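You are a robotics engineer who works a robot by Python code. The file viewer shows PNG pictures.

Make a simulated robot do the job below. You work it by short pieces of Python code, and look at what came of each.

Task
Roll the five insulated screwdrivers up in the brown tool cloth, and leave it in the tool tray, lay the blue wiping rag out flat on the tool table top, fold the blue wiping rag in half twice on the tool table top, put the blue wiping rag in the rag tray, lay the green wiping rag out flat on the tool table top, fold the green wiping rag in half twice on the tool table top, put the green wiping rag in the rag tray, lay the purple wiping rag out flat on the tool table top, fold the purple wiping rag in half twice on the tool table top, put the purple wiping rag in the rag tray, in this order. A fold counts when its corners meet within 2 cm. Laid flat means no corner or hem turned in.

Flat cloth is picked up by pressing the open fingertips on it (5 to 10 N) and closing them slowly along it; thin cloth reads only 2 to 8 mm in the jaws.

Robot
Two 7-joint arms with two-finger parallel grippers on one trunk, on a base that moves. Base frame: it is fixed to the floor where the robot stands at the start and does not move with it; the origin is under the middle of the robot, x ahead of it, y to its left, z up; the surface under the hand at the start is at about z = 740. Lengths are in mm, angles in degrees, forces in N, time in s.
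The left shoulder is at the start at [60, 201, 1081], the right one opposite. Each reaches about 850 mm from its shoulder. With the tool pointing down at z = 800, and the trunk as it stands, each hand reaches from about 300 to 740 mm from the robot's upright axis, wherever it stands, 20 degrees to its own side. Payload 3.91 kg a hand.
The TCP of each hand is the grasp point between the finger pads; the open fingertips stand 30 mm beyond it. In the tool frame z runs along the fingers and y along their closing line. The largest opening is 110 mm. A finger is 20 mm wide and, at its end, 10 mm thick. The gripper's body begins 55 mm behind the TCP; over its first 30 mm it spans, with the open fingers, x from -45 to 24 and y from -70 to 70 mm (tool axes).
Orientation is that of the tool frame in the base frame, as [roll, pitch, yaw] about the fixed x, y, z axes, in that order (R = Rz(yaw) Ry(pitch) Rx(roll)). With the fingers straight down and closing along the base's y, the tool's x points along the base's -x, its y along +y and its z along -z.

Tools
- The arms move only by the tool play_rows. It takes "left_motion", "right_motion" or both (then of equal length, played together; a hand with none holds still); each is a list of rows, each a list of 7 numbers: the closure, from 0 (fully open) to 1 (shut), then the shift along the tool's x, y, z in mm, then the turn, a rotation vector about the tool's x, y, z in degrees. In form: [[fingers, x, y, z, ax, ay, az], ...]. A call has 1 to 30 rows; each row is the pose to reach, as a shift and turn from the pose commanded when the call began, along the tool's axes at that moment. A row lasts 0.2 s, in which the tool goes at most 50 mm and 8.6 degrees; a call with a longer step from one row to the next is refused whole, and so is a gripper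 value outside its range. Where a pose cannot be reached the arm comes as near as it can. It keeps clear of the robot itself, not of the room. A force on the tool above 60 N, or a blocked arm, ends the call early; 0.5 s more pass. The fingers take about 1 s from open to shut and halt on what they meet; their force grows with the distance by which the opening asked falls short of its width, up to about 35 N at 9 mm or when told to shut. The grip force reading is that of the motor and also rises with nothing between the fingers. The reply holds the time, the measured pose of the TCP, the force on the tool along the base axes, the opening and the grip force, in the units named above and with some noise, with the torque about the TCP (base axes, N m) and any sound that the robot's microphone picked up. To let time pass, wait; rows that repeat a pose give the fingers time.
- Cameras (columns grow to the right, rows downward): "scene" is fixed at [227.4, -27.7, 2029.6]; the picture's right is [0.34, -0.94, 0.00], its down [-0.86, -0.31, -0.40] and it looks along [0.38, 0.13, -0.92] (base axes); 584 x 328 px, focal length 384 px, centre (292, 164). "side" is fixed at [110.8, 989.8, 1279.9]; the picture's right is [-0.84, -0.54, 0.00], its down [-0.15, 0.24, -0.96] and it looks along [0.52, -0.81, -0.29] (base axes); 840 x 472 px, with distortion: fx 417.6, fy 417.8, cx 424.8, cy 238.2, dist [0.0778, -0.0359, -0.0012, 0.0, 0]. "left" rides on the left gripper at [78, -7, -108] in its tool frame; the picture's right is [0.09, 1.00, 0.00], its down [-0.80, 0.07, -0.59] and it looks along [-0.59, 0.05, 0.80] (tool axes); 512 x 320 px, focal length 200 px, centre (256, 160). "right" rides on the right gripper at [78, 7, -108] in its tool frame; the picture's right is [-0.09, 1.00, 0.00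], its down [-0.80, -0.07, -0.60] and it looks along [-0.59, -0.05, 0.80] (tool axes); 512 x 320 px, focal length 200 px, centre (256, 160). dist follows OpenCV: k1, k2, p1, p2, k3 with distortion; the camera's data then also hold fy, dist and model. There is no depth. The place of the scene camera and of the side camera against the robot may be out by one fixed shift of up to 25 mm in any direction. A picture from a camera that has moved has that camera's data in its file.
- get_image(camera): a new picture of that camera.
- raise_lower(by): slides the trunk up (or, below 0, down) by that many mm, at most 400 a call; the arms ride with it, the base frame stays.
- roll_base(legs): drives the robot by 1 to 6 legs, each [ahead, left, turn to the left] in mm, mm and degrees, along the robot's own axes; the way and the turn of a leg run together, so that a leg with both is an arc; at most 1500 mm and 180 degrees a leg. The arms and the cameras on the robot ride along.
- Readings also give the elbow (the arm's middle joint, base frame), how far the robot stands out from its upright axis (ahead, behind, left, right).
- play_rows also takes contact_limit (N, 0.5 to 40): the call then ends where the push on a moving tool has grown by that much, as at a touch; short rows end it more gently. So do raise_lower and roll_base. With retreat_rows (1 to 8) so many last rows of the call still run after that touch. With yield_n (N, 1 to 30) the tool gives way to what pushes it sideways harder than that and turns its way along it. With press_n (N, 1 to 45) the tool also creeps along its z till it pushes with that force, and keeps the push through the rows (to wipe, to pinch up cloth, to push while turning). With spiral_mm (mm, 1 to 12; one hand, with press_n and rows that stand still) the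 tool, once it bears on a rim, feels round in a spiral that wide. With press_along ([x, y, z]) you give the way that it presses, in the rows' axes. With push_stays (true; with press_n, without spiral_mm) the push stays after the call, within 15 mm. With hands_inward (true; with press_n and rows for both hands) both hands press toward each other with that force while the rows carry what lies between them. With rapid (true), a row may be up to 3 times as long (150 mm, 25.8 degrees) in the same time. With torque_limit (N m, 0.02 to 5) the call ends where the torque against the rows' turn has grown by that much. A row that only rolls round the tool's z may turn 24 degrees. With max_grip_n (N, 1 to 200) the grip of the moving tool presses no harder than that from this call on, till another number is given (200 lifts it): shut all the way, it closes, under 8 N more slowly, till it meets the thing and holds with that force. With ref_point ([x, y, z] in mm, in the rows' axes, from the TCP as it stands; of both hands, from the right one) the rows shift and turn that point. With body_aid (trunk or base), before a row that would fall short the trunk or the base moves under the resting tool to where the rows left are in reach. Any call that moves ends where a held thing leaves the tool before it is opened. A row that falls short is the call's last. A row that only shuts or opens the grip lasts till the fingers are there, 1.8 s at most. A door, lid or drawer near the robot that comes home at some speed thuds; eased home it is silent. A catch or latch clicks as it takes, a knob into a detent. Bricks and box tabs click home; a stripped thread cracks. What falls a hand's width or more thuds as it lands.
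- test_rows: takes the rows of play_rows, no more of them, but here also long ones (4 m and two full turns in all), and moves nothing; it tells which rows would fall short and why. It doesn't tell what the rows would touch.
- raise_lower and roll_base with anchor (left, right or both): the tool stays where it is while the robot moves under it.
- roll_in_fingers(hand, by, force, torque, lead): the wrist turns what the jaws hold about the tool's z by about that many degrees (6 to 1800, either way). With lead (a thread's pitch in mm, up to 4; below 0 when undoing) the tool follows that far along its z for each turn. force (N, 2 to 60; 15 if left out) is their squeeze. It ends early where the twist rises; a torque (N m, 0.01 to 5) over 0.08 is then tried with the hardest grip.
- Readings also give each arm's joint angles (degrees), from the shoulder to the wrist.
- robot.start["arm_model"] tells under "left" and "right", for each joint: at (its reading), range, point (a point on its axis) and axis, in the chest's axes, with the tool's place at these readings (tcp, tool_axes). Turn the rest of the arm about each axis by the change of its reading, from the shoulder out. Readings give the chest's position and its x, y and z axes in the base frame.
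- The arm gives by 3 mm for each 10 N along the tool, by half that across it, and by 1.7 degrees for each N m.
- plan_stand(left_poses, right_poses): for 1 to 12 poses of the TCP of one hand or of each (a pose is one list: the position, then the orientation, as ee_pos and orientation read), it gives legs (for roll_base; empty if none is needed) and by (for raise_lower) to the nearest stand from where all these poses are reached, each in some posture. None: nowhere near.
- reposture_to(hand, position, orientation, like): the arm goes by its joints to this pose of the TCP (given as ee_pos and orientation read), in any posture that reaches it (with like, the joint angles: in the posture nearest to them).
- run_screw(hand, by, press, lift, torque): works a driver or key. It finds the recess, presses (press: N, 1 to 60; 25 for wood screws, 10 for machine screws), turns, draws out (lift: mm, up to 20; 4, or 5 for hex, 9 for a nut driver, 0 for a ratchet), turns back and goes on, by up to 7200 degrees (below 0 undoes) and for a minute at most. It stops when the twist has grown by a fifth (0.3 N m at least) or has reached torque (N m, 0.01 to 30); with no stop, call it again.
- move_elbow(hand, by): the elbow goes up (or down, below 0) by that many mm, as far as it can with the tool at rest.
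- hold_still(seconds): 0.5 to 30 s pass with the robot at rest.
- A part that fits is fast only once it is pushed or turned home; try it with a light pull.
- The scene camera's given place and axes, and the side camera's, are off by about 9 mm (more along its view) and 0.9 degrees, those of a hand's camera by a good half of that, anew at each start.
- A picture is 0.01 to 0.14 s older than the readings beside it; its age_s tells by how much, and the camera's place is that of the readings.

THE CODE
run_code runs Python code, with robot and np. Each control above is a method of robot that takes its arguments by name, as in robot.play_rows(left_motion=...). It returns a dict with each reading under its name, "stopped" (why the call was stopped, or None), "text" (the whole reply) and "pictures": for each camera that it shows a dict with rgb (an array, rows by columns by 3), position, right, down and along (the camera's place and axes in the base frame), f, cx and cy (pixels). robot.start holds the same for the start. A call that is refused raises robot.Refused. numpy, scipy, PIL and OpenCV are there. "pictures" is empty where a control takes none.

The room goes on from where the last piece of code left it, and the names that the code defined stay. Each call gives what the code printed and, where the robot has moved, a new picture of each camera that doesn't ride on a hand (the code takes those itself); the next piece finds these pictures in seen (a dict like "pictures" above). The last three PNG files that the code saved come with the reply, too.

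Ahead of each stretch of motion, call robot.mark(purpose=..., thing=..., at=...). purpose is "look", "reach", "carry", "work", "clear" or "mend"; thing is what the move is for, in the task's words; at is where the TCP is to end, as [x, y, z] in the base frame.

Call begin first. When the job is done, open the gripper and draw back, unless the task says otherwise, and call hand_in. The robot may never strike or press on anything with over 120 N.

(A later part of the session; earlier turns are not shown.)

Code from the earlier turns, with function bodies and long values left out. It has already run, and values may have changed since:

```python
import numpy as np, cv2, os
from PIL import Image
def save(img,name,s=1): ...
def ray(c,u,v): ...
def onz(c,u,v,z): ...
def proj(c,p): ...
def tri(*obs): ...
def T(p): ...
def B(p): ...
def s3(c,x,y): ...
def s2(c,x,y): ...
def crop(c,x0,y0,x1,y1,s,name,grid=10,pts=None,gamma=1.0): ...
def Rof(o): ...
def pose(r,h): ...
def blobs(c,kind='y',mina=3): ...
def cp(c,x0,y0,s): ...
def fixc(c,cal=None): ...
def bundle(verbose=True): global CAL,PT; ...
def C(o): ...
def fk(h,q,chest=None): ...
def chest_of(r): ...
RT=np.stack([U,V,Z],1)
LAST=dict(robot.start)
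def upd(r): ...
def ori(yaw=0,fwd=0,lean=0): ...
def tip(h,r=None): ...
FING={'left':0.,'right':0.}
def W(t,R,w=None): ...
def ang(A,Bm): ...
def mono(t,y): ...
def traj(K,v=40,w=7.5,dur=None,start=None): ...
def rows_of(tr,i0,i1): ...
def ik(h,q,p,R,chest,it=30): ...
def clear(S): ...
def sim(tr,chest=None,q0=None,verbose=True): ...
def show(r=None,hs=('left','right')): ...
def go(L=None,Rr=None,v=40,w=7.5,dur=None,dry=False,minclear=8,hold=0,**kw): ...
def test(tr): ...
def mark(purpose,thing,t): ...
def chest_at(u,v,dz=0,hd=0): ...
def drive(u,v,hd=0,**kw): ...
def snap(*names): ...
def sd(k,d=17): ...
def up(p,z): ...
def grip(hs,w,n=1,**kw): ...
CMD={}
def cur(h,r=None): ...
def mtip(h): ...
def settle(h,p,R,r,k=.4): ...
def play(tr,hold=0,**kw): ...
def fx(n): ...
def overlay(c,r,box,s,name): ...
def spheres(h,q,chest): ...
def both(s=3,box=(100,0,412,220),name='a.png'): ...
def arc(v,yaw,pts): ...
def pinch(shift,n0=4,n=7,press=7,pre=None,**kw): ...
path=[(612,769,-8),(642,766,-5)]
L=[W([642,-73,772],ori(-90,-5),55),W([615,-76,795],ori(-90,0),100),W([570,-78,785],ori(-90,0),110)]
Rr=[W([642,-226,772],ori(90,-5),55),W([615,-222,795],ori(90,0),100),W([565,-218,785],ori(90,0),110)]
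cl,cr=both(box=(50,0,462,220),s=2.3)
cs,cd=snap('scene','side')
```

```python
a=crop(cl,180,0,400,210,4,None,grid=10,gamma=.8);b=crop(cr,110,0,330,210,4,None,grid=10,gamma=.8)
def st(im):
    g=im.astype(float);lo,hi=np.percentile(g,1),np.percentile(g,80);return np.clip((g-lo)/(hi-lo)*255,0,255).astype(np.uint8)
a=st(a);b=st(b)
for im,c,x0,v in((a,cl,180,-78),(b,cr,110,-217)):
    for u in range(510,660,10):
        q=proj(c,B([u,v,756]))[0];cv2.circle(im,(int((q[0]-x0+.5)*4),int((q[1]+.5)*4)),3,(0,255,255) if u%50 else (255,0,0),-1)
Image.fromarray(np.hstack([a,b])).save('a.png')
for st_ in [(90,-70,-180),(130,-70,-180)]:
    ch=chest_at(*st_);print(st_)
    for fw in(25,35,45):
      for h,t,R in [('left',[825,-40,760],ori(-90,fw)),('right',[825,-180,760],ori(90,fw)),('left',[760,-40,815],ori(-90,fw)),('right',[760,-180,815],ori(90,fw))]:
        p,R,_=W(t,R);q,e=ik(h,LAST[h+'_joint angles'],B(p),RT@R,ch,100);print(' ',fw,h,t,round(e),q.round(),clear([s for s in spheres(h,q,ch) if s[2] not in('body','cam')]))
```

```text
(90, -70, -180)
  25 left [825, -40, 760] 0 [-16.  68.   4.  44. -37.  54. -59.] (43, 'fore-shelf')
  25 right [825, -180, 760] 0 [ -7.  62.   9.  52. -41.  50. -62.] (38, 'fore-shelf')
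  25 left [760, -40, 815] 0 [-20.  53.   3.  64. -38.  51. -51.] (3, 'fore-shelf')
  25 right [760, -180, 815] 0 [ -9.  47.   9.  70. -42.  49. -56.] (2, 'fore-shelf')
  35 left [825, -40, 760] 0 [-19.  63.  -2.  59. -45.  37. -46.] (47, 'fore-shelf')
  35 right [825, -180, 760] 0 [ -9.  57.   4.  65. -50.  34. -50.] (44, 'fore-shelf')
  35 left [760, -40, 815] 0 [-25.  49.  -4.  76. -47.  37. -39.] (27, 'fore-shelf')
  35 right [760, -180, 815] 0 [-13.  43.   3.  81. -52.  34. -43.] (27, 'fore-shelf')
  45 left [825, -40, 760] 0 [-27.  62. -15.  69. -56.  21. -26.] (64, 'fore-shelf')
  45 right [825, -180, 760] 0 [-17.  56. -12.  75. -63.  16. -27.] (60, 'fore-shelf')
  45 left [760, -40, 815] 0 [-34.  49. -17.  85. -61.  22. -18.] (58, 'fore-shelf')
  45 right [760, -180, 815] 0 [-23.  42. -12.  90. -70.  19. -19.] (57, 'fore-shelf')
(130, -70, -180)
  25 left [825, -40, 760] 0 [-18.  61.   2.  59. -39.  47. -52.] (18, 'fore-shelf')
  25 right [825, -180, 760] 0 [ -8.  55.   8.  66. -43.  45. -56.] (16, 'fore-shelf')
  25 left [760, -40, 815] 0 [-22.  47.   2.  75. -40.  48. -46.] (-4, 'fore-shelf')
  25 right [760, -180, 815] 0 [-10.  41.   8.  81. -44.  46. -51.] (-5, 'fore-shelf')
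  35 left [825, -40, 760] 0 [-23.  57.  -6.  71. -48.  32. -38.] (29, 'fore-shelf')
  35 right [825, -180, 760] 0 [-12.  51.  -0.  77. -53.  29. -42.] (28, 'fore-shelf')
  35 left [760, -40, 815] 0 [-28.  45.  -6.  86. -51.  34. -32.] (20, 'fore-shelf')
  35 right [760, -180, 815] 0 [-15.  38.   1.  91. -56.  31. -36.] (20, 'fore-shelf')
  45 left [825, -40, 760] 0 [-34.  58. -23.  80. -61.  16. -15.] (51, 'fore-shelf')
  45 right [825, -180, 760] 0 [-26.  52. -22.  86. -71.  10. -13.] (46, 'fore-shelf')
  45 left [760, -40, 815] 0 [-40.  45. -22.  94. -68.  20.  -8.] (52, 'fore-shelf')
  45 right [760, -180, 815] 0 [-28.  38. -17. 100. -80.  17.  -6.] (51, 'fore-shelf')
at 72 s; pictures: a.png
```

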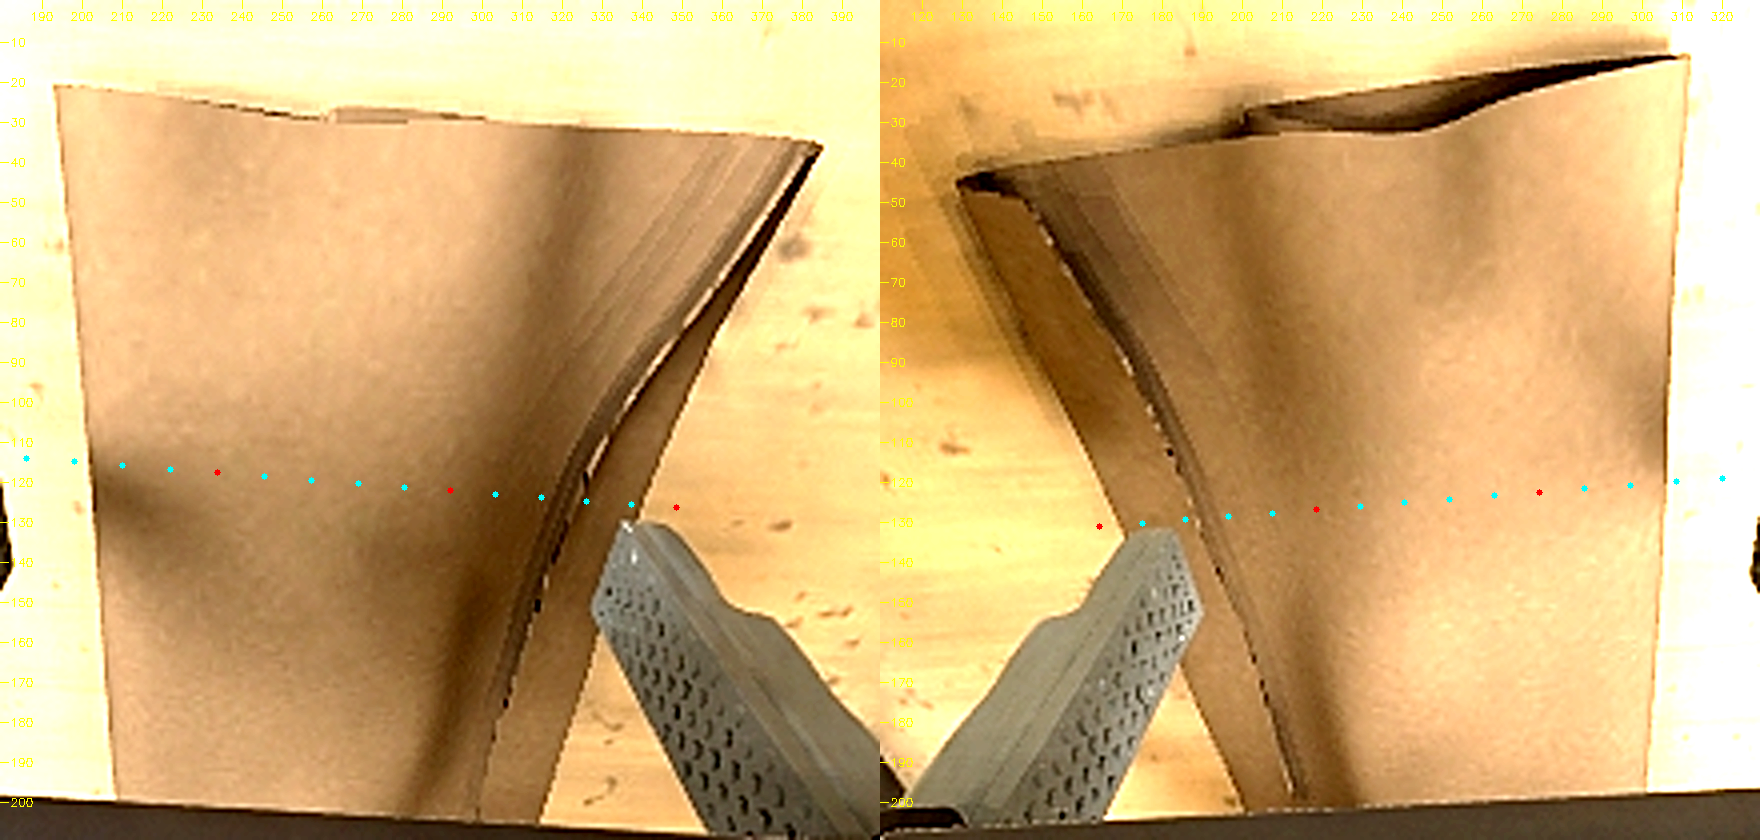

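```python
for st_ in [(90,-70,-180),(90,-70,-250),(120,-70,-250)]:
    ch=chest_at(*st_);print(st_)
    for fw in(15,22):
      for h,t,R in [('left',[830,-40,757],ori(-90,fw)),('right',[830,-180,757],ori(90,fw)),('left',[700,-40,790],ori(-90,fw)),('left',[760,-40,790],ori(-90,fw)),('right',[760,-180,790],ori(90,fw))]:
        p,R,_=W(t,R);q,e=ik(h,LAST[h+'_joint angles'],B(p),RT@R,ch,100);print(' ',fw,h,t,round(e),q.round(),clear([s for s in spheres(h,q,ch) if s[2] not in('body','cam')]))
L=[W([565,-78,768],ori(-90,0),97),W([565,-78,744.5],ori(-90,0),97)]
Rr=[W([563,-218,768],ori(90,0),95),W([563,-218,744.5],ori(90,0),95)]
mark('reach','brown tool cloth',[565,-78,775])
r=go(L,Rr,v=[12,8],dur=[3,0]);show()
c0=snap('left')
L=[W([560,-78,744.5],ori(-90,0),72),W([556,-78,744.5],ori(-90,0),0)]
Rr=[W([558,-218,744.5],ori(90,0),70),W([556,-218,744.5],ori(90,0),0)]
if max(abs(r[h+'_wrist_force'][2]) for h in('left','right'))<10:
    r=go(L,Rr,dur=[3,6],hold=2);show()
cl,cr=both(box=(50,0,462,220),s=2.3)
cs,cd=snap('scene','side')
crop(cd,400,270,550,370,8,'b.png')
```

```text
(90, -70, -180)
  15 left [830, -40, 757] 0 [-16.  82.   7.  14. -31.  77. -71.] (68, 'wrist-shelf')
  15 right [830, -180, 757] 0 [ -8.  72.  12.  29. -35.  70. -73.] (50, 'fore-shelf')
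  15 left [700, -40, 790] 0 [-20.  51.   5.  71. -34.  56. -51.] (16, 'fore-shelf')
  15 left [760, -40, 790] 0 [-18.  60.   6.  52. -32.  64. -59.] (10, 'fore-shelf')
  15 right [760, -180, 790] 0 [ -8.  54.  11.  59. -36.  61. -63.] (7, 'fore-shelf')
  22 left [830, -40, 757] 0 [-16.  72.   5.  36. -35.  60. -63.] (48, 'fore-shelf')
  22 right [830, -180, 757] 0 [ -7.  65.  10.  45. -39.  56. -66.] (40, 'fore-shelf')
  22 left [700, -40, 790] 0 [-22.  48.   2.  79. -39.  46. -45.] (32, 'fore-shelf')
  22 left [760, -40, 790] 0 [-19.  56.   4.  62. -37.  53. -53.] (15, 'fore-shelf')
  22 right [760, -180, 790] 0 [ -8.  50.   9.  68. -41.  50. -57.] (14, 'fore-shelf')
(90, -70, -250)
  15 left [830, -40, 757] 63 [-19.  86.   7.   2. -31.  91. -77.] (55, 'upper-table')
  15 right [830, -180, 757] 0 [-11.  71.  12.  18. -34.  81. -76.] (68, 'wrist-shelf')
  15 left [700, -40, 790] 0 [-21.  47.   7.  65. -32.  66. -54.] (29, 'fore-shelf')
  15 left [760, -40, 790] 0 [-20.  58.   7.  44. -31.  74. -62.] (30, 'fore-shelf')
  15 right [760, -180, 790] 0 [-10.  52.  12.  52. -35.  71. -66.] (27, 'fore-shelf')
  22 left [830, -40, 757] 0 [-18.  70.   6.  28. -33.  70. -66.] (76, 'fore-shelf')
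  22 right [830, -180, 757] 0 [ -9.  62.  12.  39. -37.  65. -69.] (67, 'fore-shelf')
  22 left [700, -40, 790] 0 [-23.  43.   5.  73. -37.  56. -49.] (41, 'fore-shelf')
  22 left [760, -40, 790] 0 [-21.  53.   5.  56. -35.  62. -57.] (34, 'fore-shelf')
  22 right [760, -180, 790] 0 [-10.  47.  11.  62. -38.  60. -61.] (32, 'fore-shelf')
(120, -70, -250)
  15 left [830, -40, 757] 0 [-18.  69.   7.  29. -31.  77. -67.] (68, 'wrist-shelf')
  15 right [830, -180, 757] 0 [ -9.  61.  12.  39. -35.  73. -70.] (58, 'fore-shelf')
  15 left [700, -40, 790] 0 [-22.  42.   6.  73. -32.  63. -51.] (25, 'fore-shelf')
  15 left [760, -40, 790] 0 [-20.  52.   7.  56. -32.  69. -58.] (21, 'fore-shelf')
  15 right [760, -180, 790] 0 [-10.  46.  12.  62. -35.  67. -62.] (19, 'fore-shelf')
  22 left [830, -40, 757] 0 [-18.  62.   6.  44. -34.  63. -61.] (57, 'fore-shelf')
  22 right [830, -180, 757] 0 [ -9.  55.  11.  52. -38.  60. -64.] (51, 'fore-shelf')
  22 left [700, -40, 790] 0 [-25.  39.   4.  81. -37.  54. -46.] (38, 'fore-shelf')
  22 left [760, -40, 790] 0 [-22.  48.   5.  65. -36.  59. -53.] (26, 'fore-shelf')
  22 right [760, -180, 790] 0 [-10.  42.  11.  71. -39.  57. -57.] (27, 'fore-shelf')
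left tip [563.5 -79.5 744.7] w 96.8 g 0.0 F [-0.   0.2  0.5] q [-24.  49.   8.  87. -28.  58. -43.] elb [ 381.  112. 1144.]
right tip [ 562.6 -219.   744. ] w 94.9 g 0.0 F [-0.7 -0.7 -0.2] q [ -2.  36.  11.  99. -32.  54. -57.] elb [ 348. -356. 1161.]
t 74.2 stopped None chest [ 90.3 -69.8 902.8]
TEXT ['heard: thud']
left tip [557.2 -78.8 747.3] w 26.3 g 32.5 F [ 1.8 -1.5  5.2] q [-24.  48.   8.  89. -28.  57. -42.] elb [ 376.  119. 1151.]
right tip [ 555.4 -217.1  745.9] w 24.8 g 35.0 F [-0.6  3.2  1.6] q [ -2.  35.  11. 101. -32.  54. -57.] elb [ 346. -359. 1164.]
t 83.1 stopped None chest [ 90.1 -69.7 902.8]
at 83 s; pictures: scene, side, a.png, b.png
```

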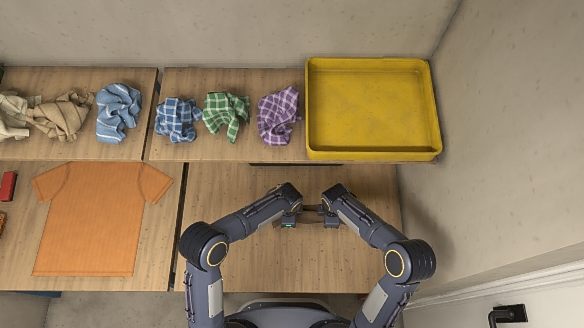

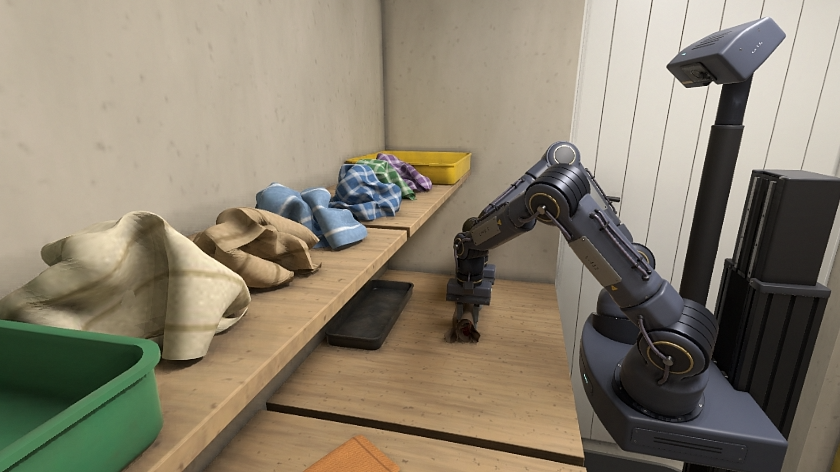

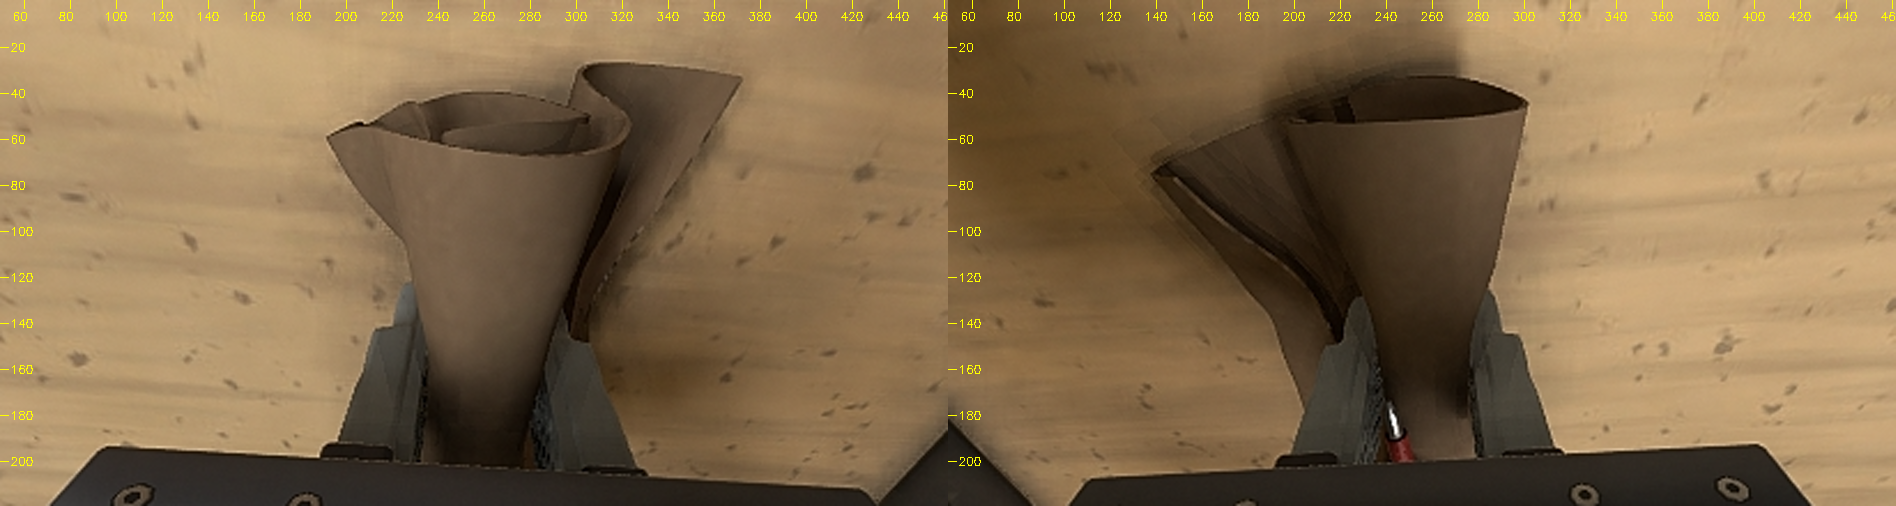

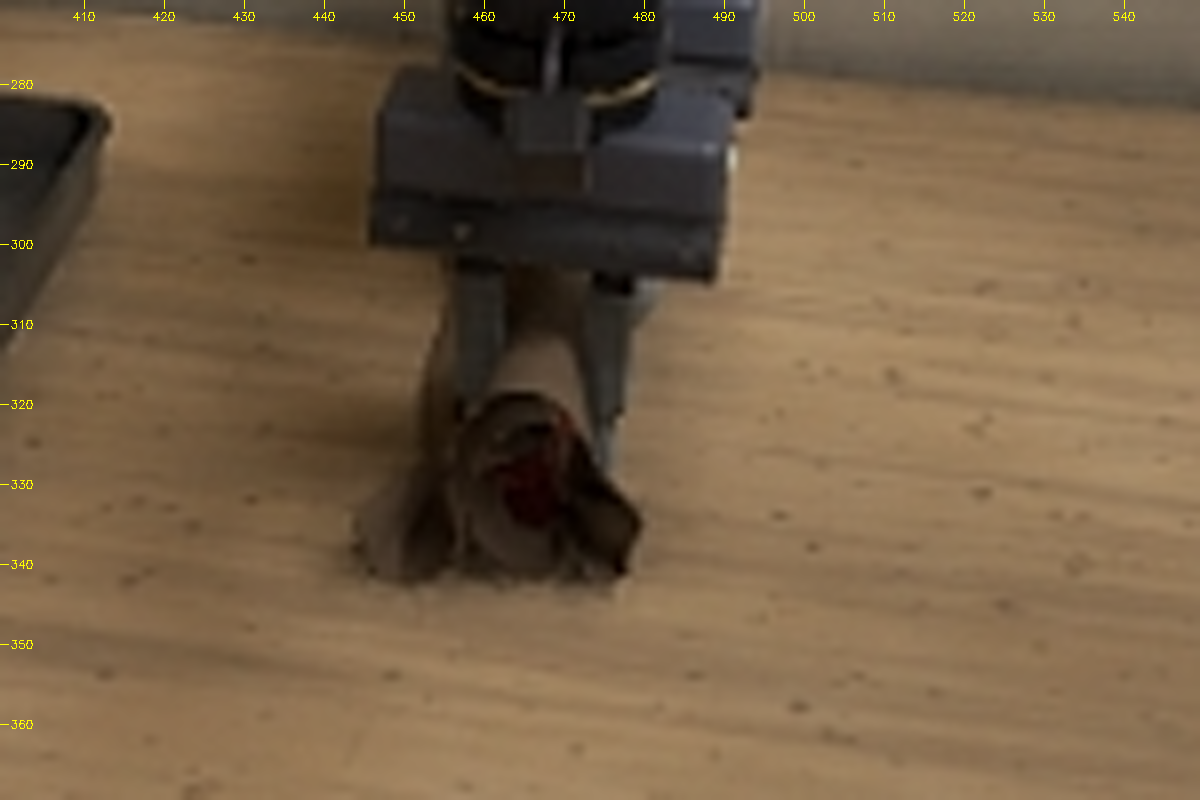

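```python
a=crop(cl,170,10,390,215,4,None,grid=10,gamma=.65);b=crop(cr,120,10,340,215,4,None,grid=10,gamma=.65)
Image.fromarray(np.hstack([a,b])).save('a.png')
crop(cs,255,185,365,245,14,'b.png',gamma=.7)
ims=[snap('side')['rgb'].astype(float) for _ in range(4)]
crop(np.mean(ims,0),435,290,500,350,18,'c.png',gamma=.55)
```

```text
at 83 s; pictures: a.png, b.png, c.png
```

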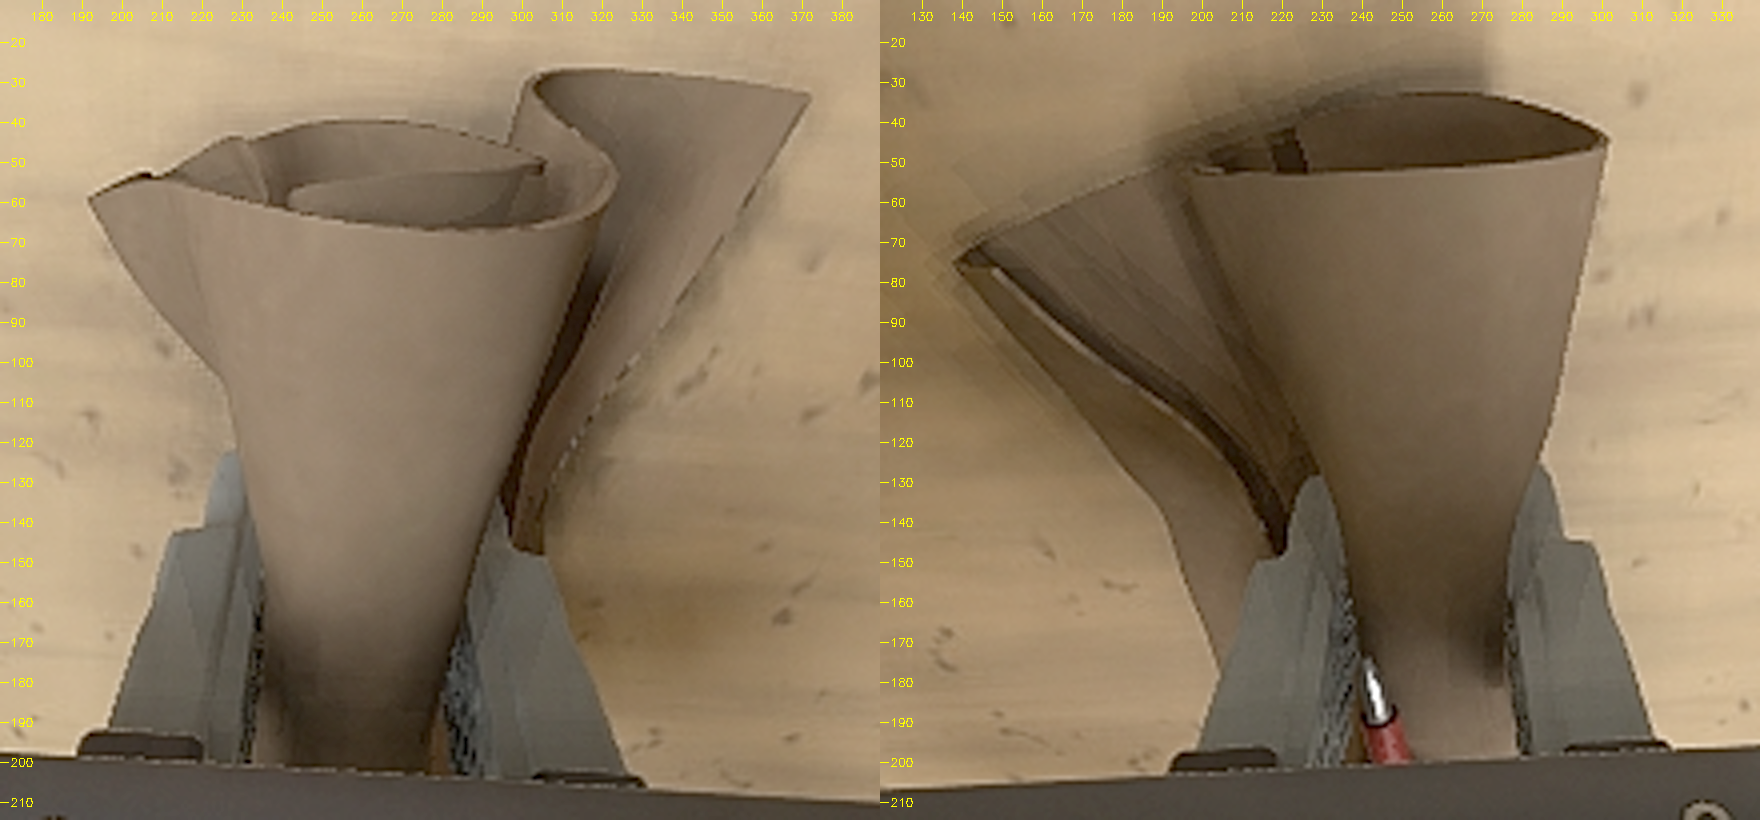

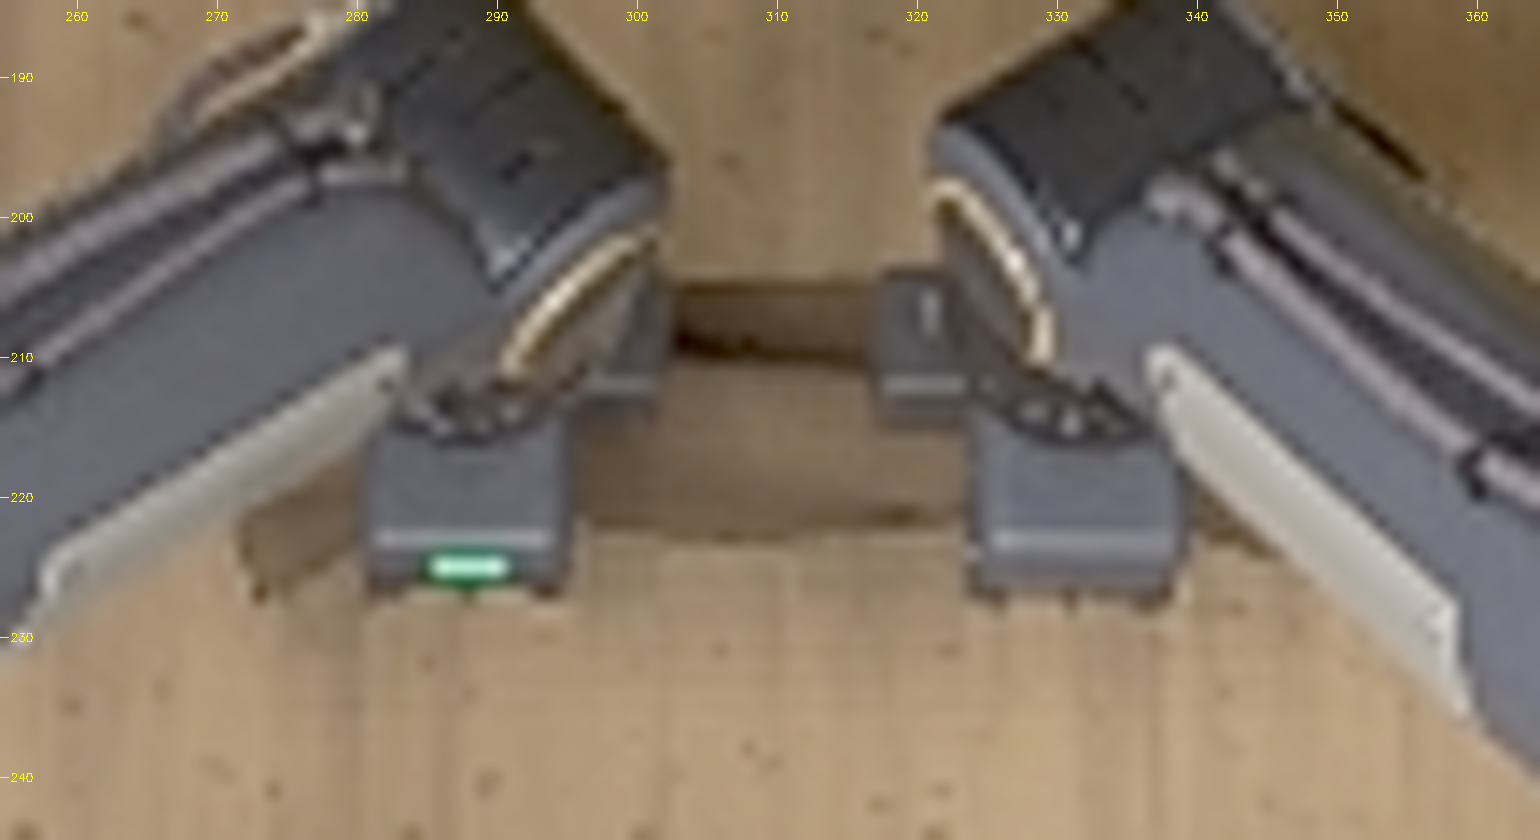

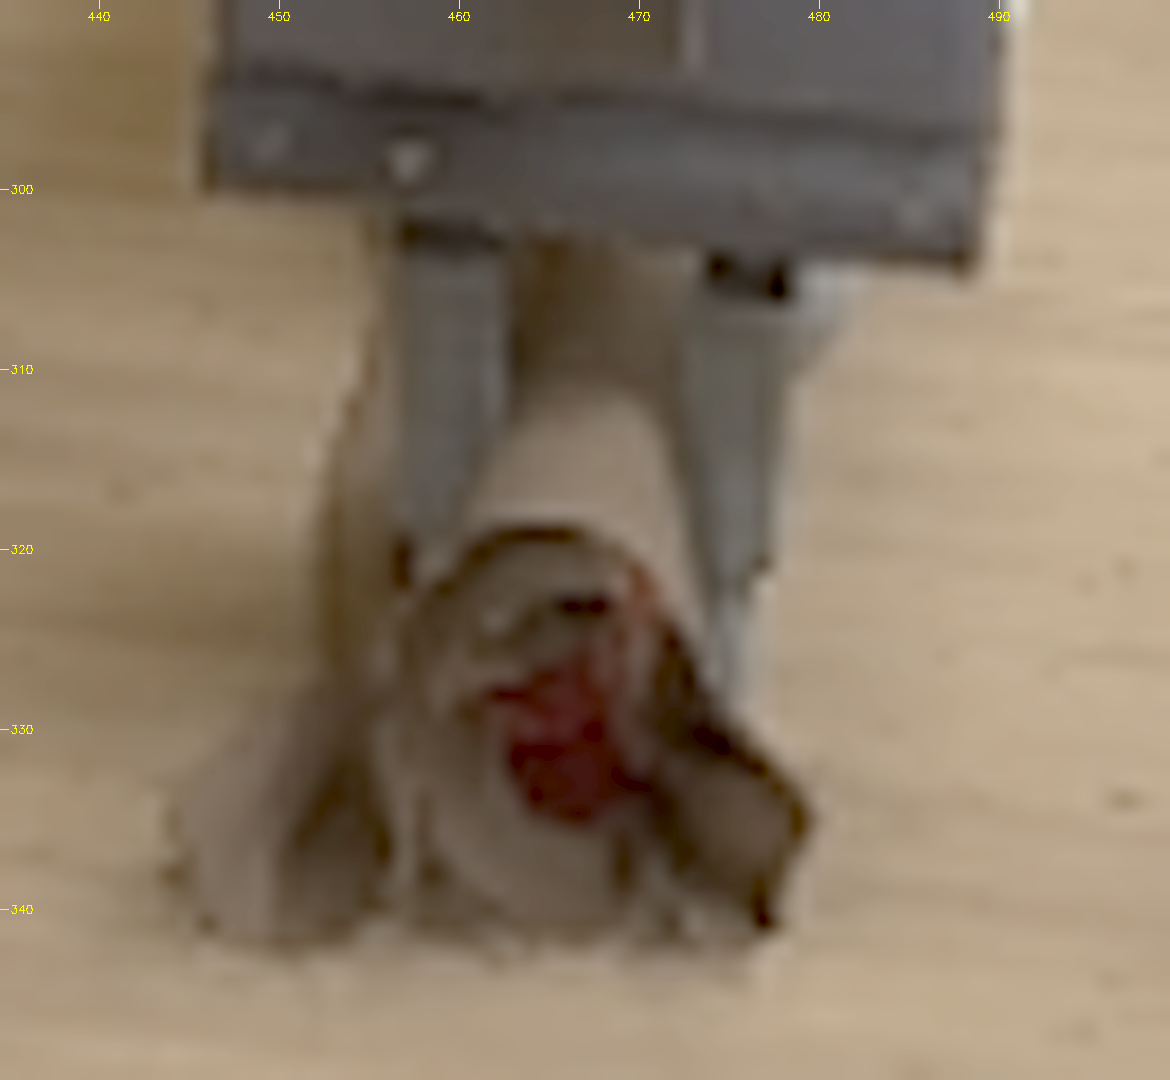

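```python
mark('mend','brown tool cloth',[556,-78,775])
rows=[[float(1-w/110),0,0,0,0,0,0] for w in (18,22,25,28,31,34,37,40,43,46,46,46)]
r=upd(robot.play_rows(left_motion=rows,right_motion=rows));FING['left']=FING['right']=rows[-1][0]
show();print([l for l in r['text'].split('\n') if 'heard' in l])
def look3():
    cl,cr=snap('left','right');cs=snap('scene')
    a=crop(cl,160,10,390,215,4,None,grid=10,gamma=.7);b=crop(cr,120,10,350,215,4,None,grid=10,gamma=.7)
    Image.fromarray(np.hstack([a,b])).save('a.png')
    crop(cs,255,175,365,245,10,'b.png',gamma=.7)
    cd=snap('side');crop(cd,415,285,505,355,12,'c.png',gamma=.6)
    return cl,cr,cs,cd
cl,cr,cs,cd=look3()
```

```text
left tip [557.3 -79.2 747.5] w 46.0 g 0.1 F [-0.8  0.5  0.2] q [-24.  48.   8.  89. -28.  57. -42.] elb [ 376.  116. 1152.]
right tip [ 555.8 -218.   745.3] w 46.4 g 0.4 F [-0.4 -0.4 -0.2] q [ -2.  35.  11. 101. -32.  54. -57.] elb [ 344. -358. 1162.]
t 92.1 stopped None chest [ 90.2 -69.8 902.8]
[]
at 96 s; pictures: scene, side, a.png, b.png, c.png
```

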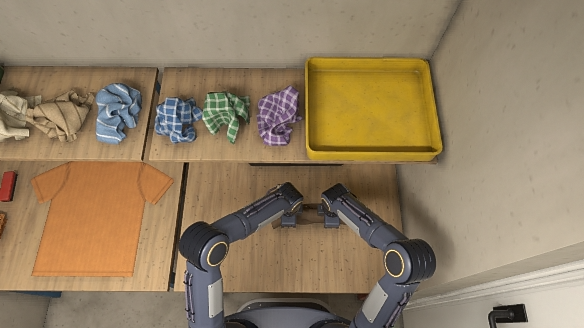

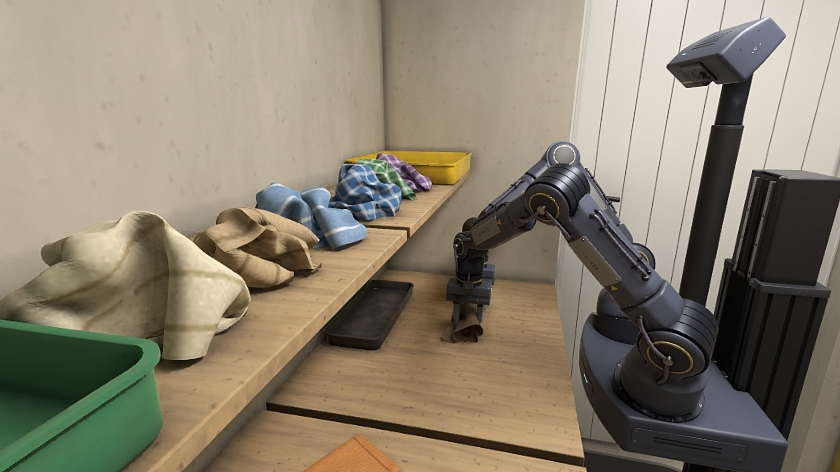

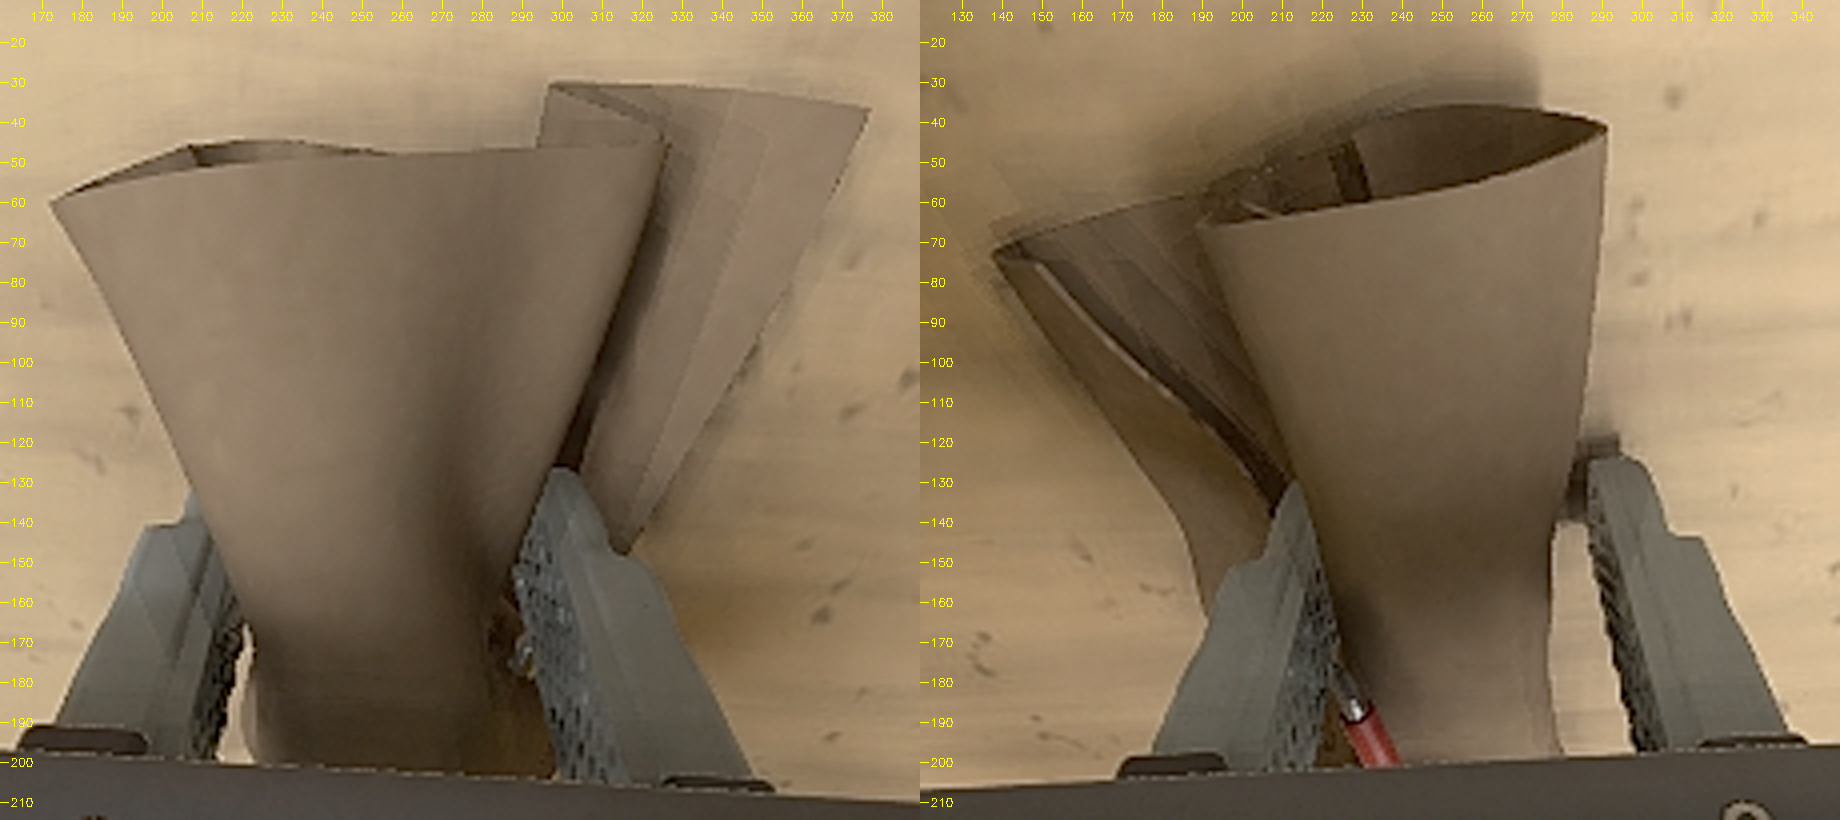

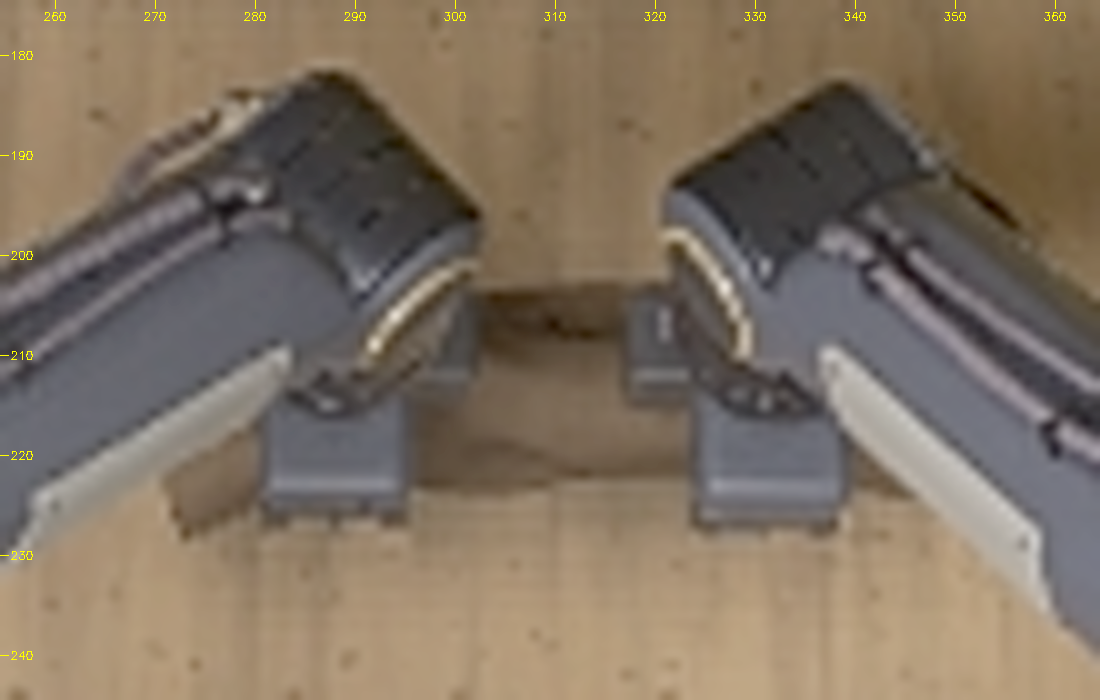

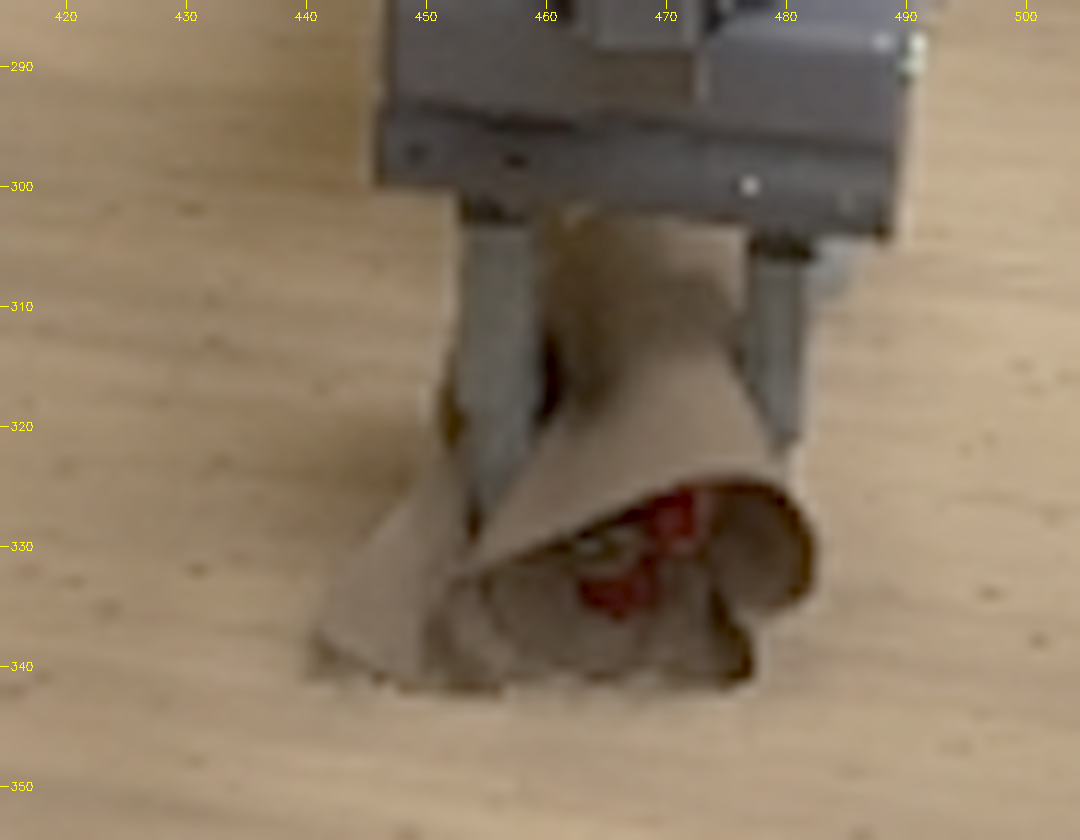

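```python
for h in('left','right'): CMD[h]=cur(h,LAST)
L=[W([557,-79,750],ori(-90,0),75),W([556,-72,805],ori(-90,0),80),W([560,-30,820],ori(-90,0),80)]
Rr=[W([556,-218,748],ori(90,0),75),W([556,-222,805],ori(90,0),80),W([560,-250,820],ori(90,0),80)]
go(L,Rr,v=[10,18,25],dur=[4,0,0],dry=True)
mark('mend','brown tool cloth',[560,-30,850])
r=go(L,Rr,v=[10,18,25],dur=[4,0,0],minclear=5);show()
cl,cr,cs,cd=look3()
```

```text
sim left rows 10 clear (19, 'wrist-shelf', 10) ikerr 0.3 q [-21.  38.   9.  88. -25.  67. -50.] elbow [ 342.  156. 1178.]
 sim right rows 10 clear (19, 'wrist-shelf', 10) ikerr 0.2 q [ -0.  27.  13.  96. -28.  65. -64.] elbow [ 304. -373. 1185.]
 arms (43, 'wrist/wrist', 3)
left tip [559.  -27.1 817.8] w 79.1 g 0.0 F [ 0.   0.1 -1.9] q [-20.  38.   9.  88. -25.  67. -50.] elb [ 346.  159. 1176.]
right tip [ 560.3 -247.3  818.1] w 79.8 g 0.0 F [-0.1 -1.   0.4] q [ -1.  27.  13.  96. -28.  65. -64.] elb [ 304. -370. 1185.]
t 99.4 stopped None chest [ 90.2 -69.8 902.8]
at 100 s; pictures: scene, side, a.png, b.png, c.png
```

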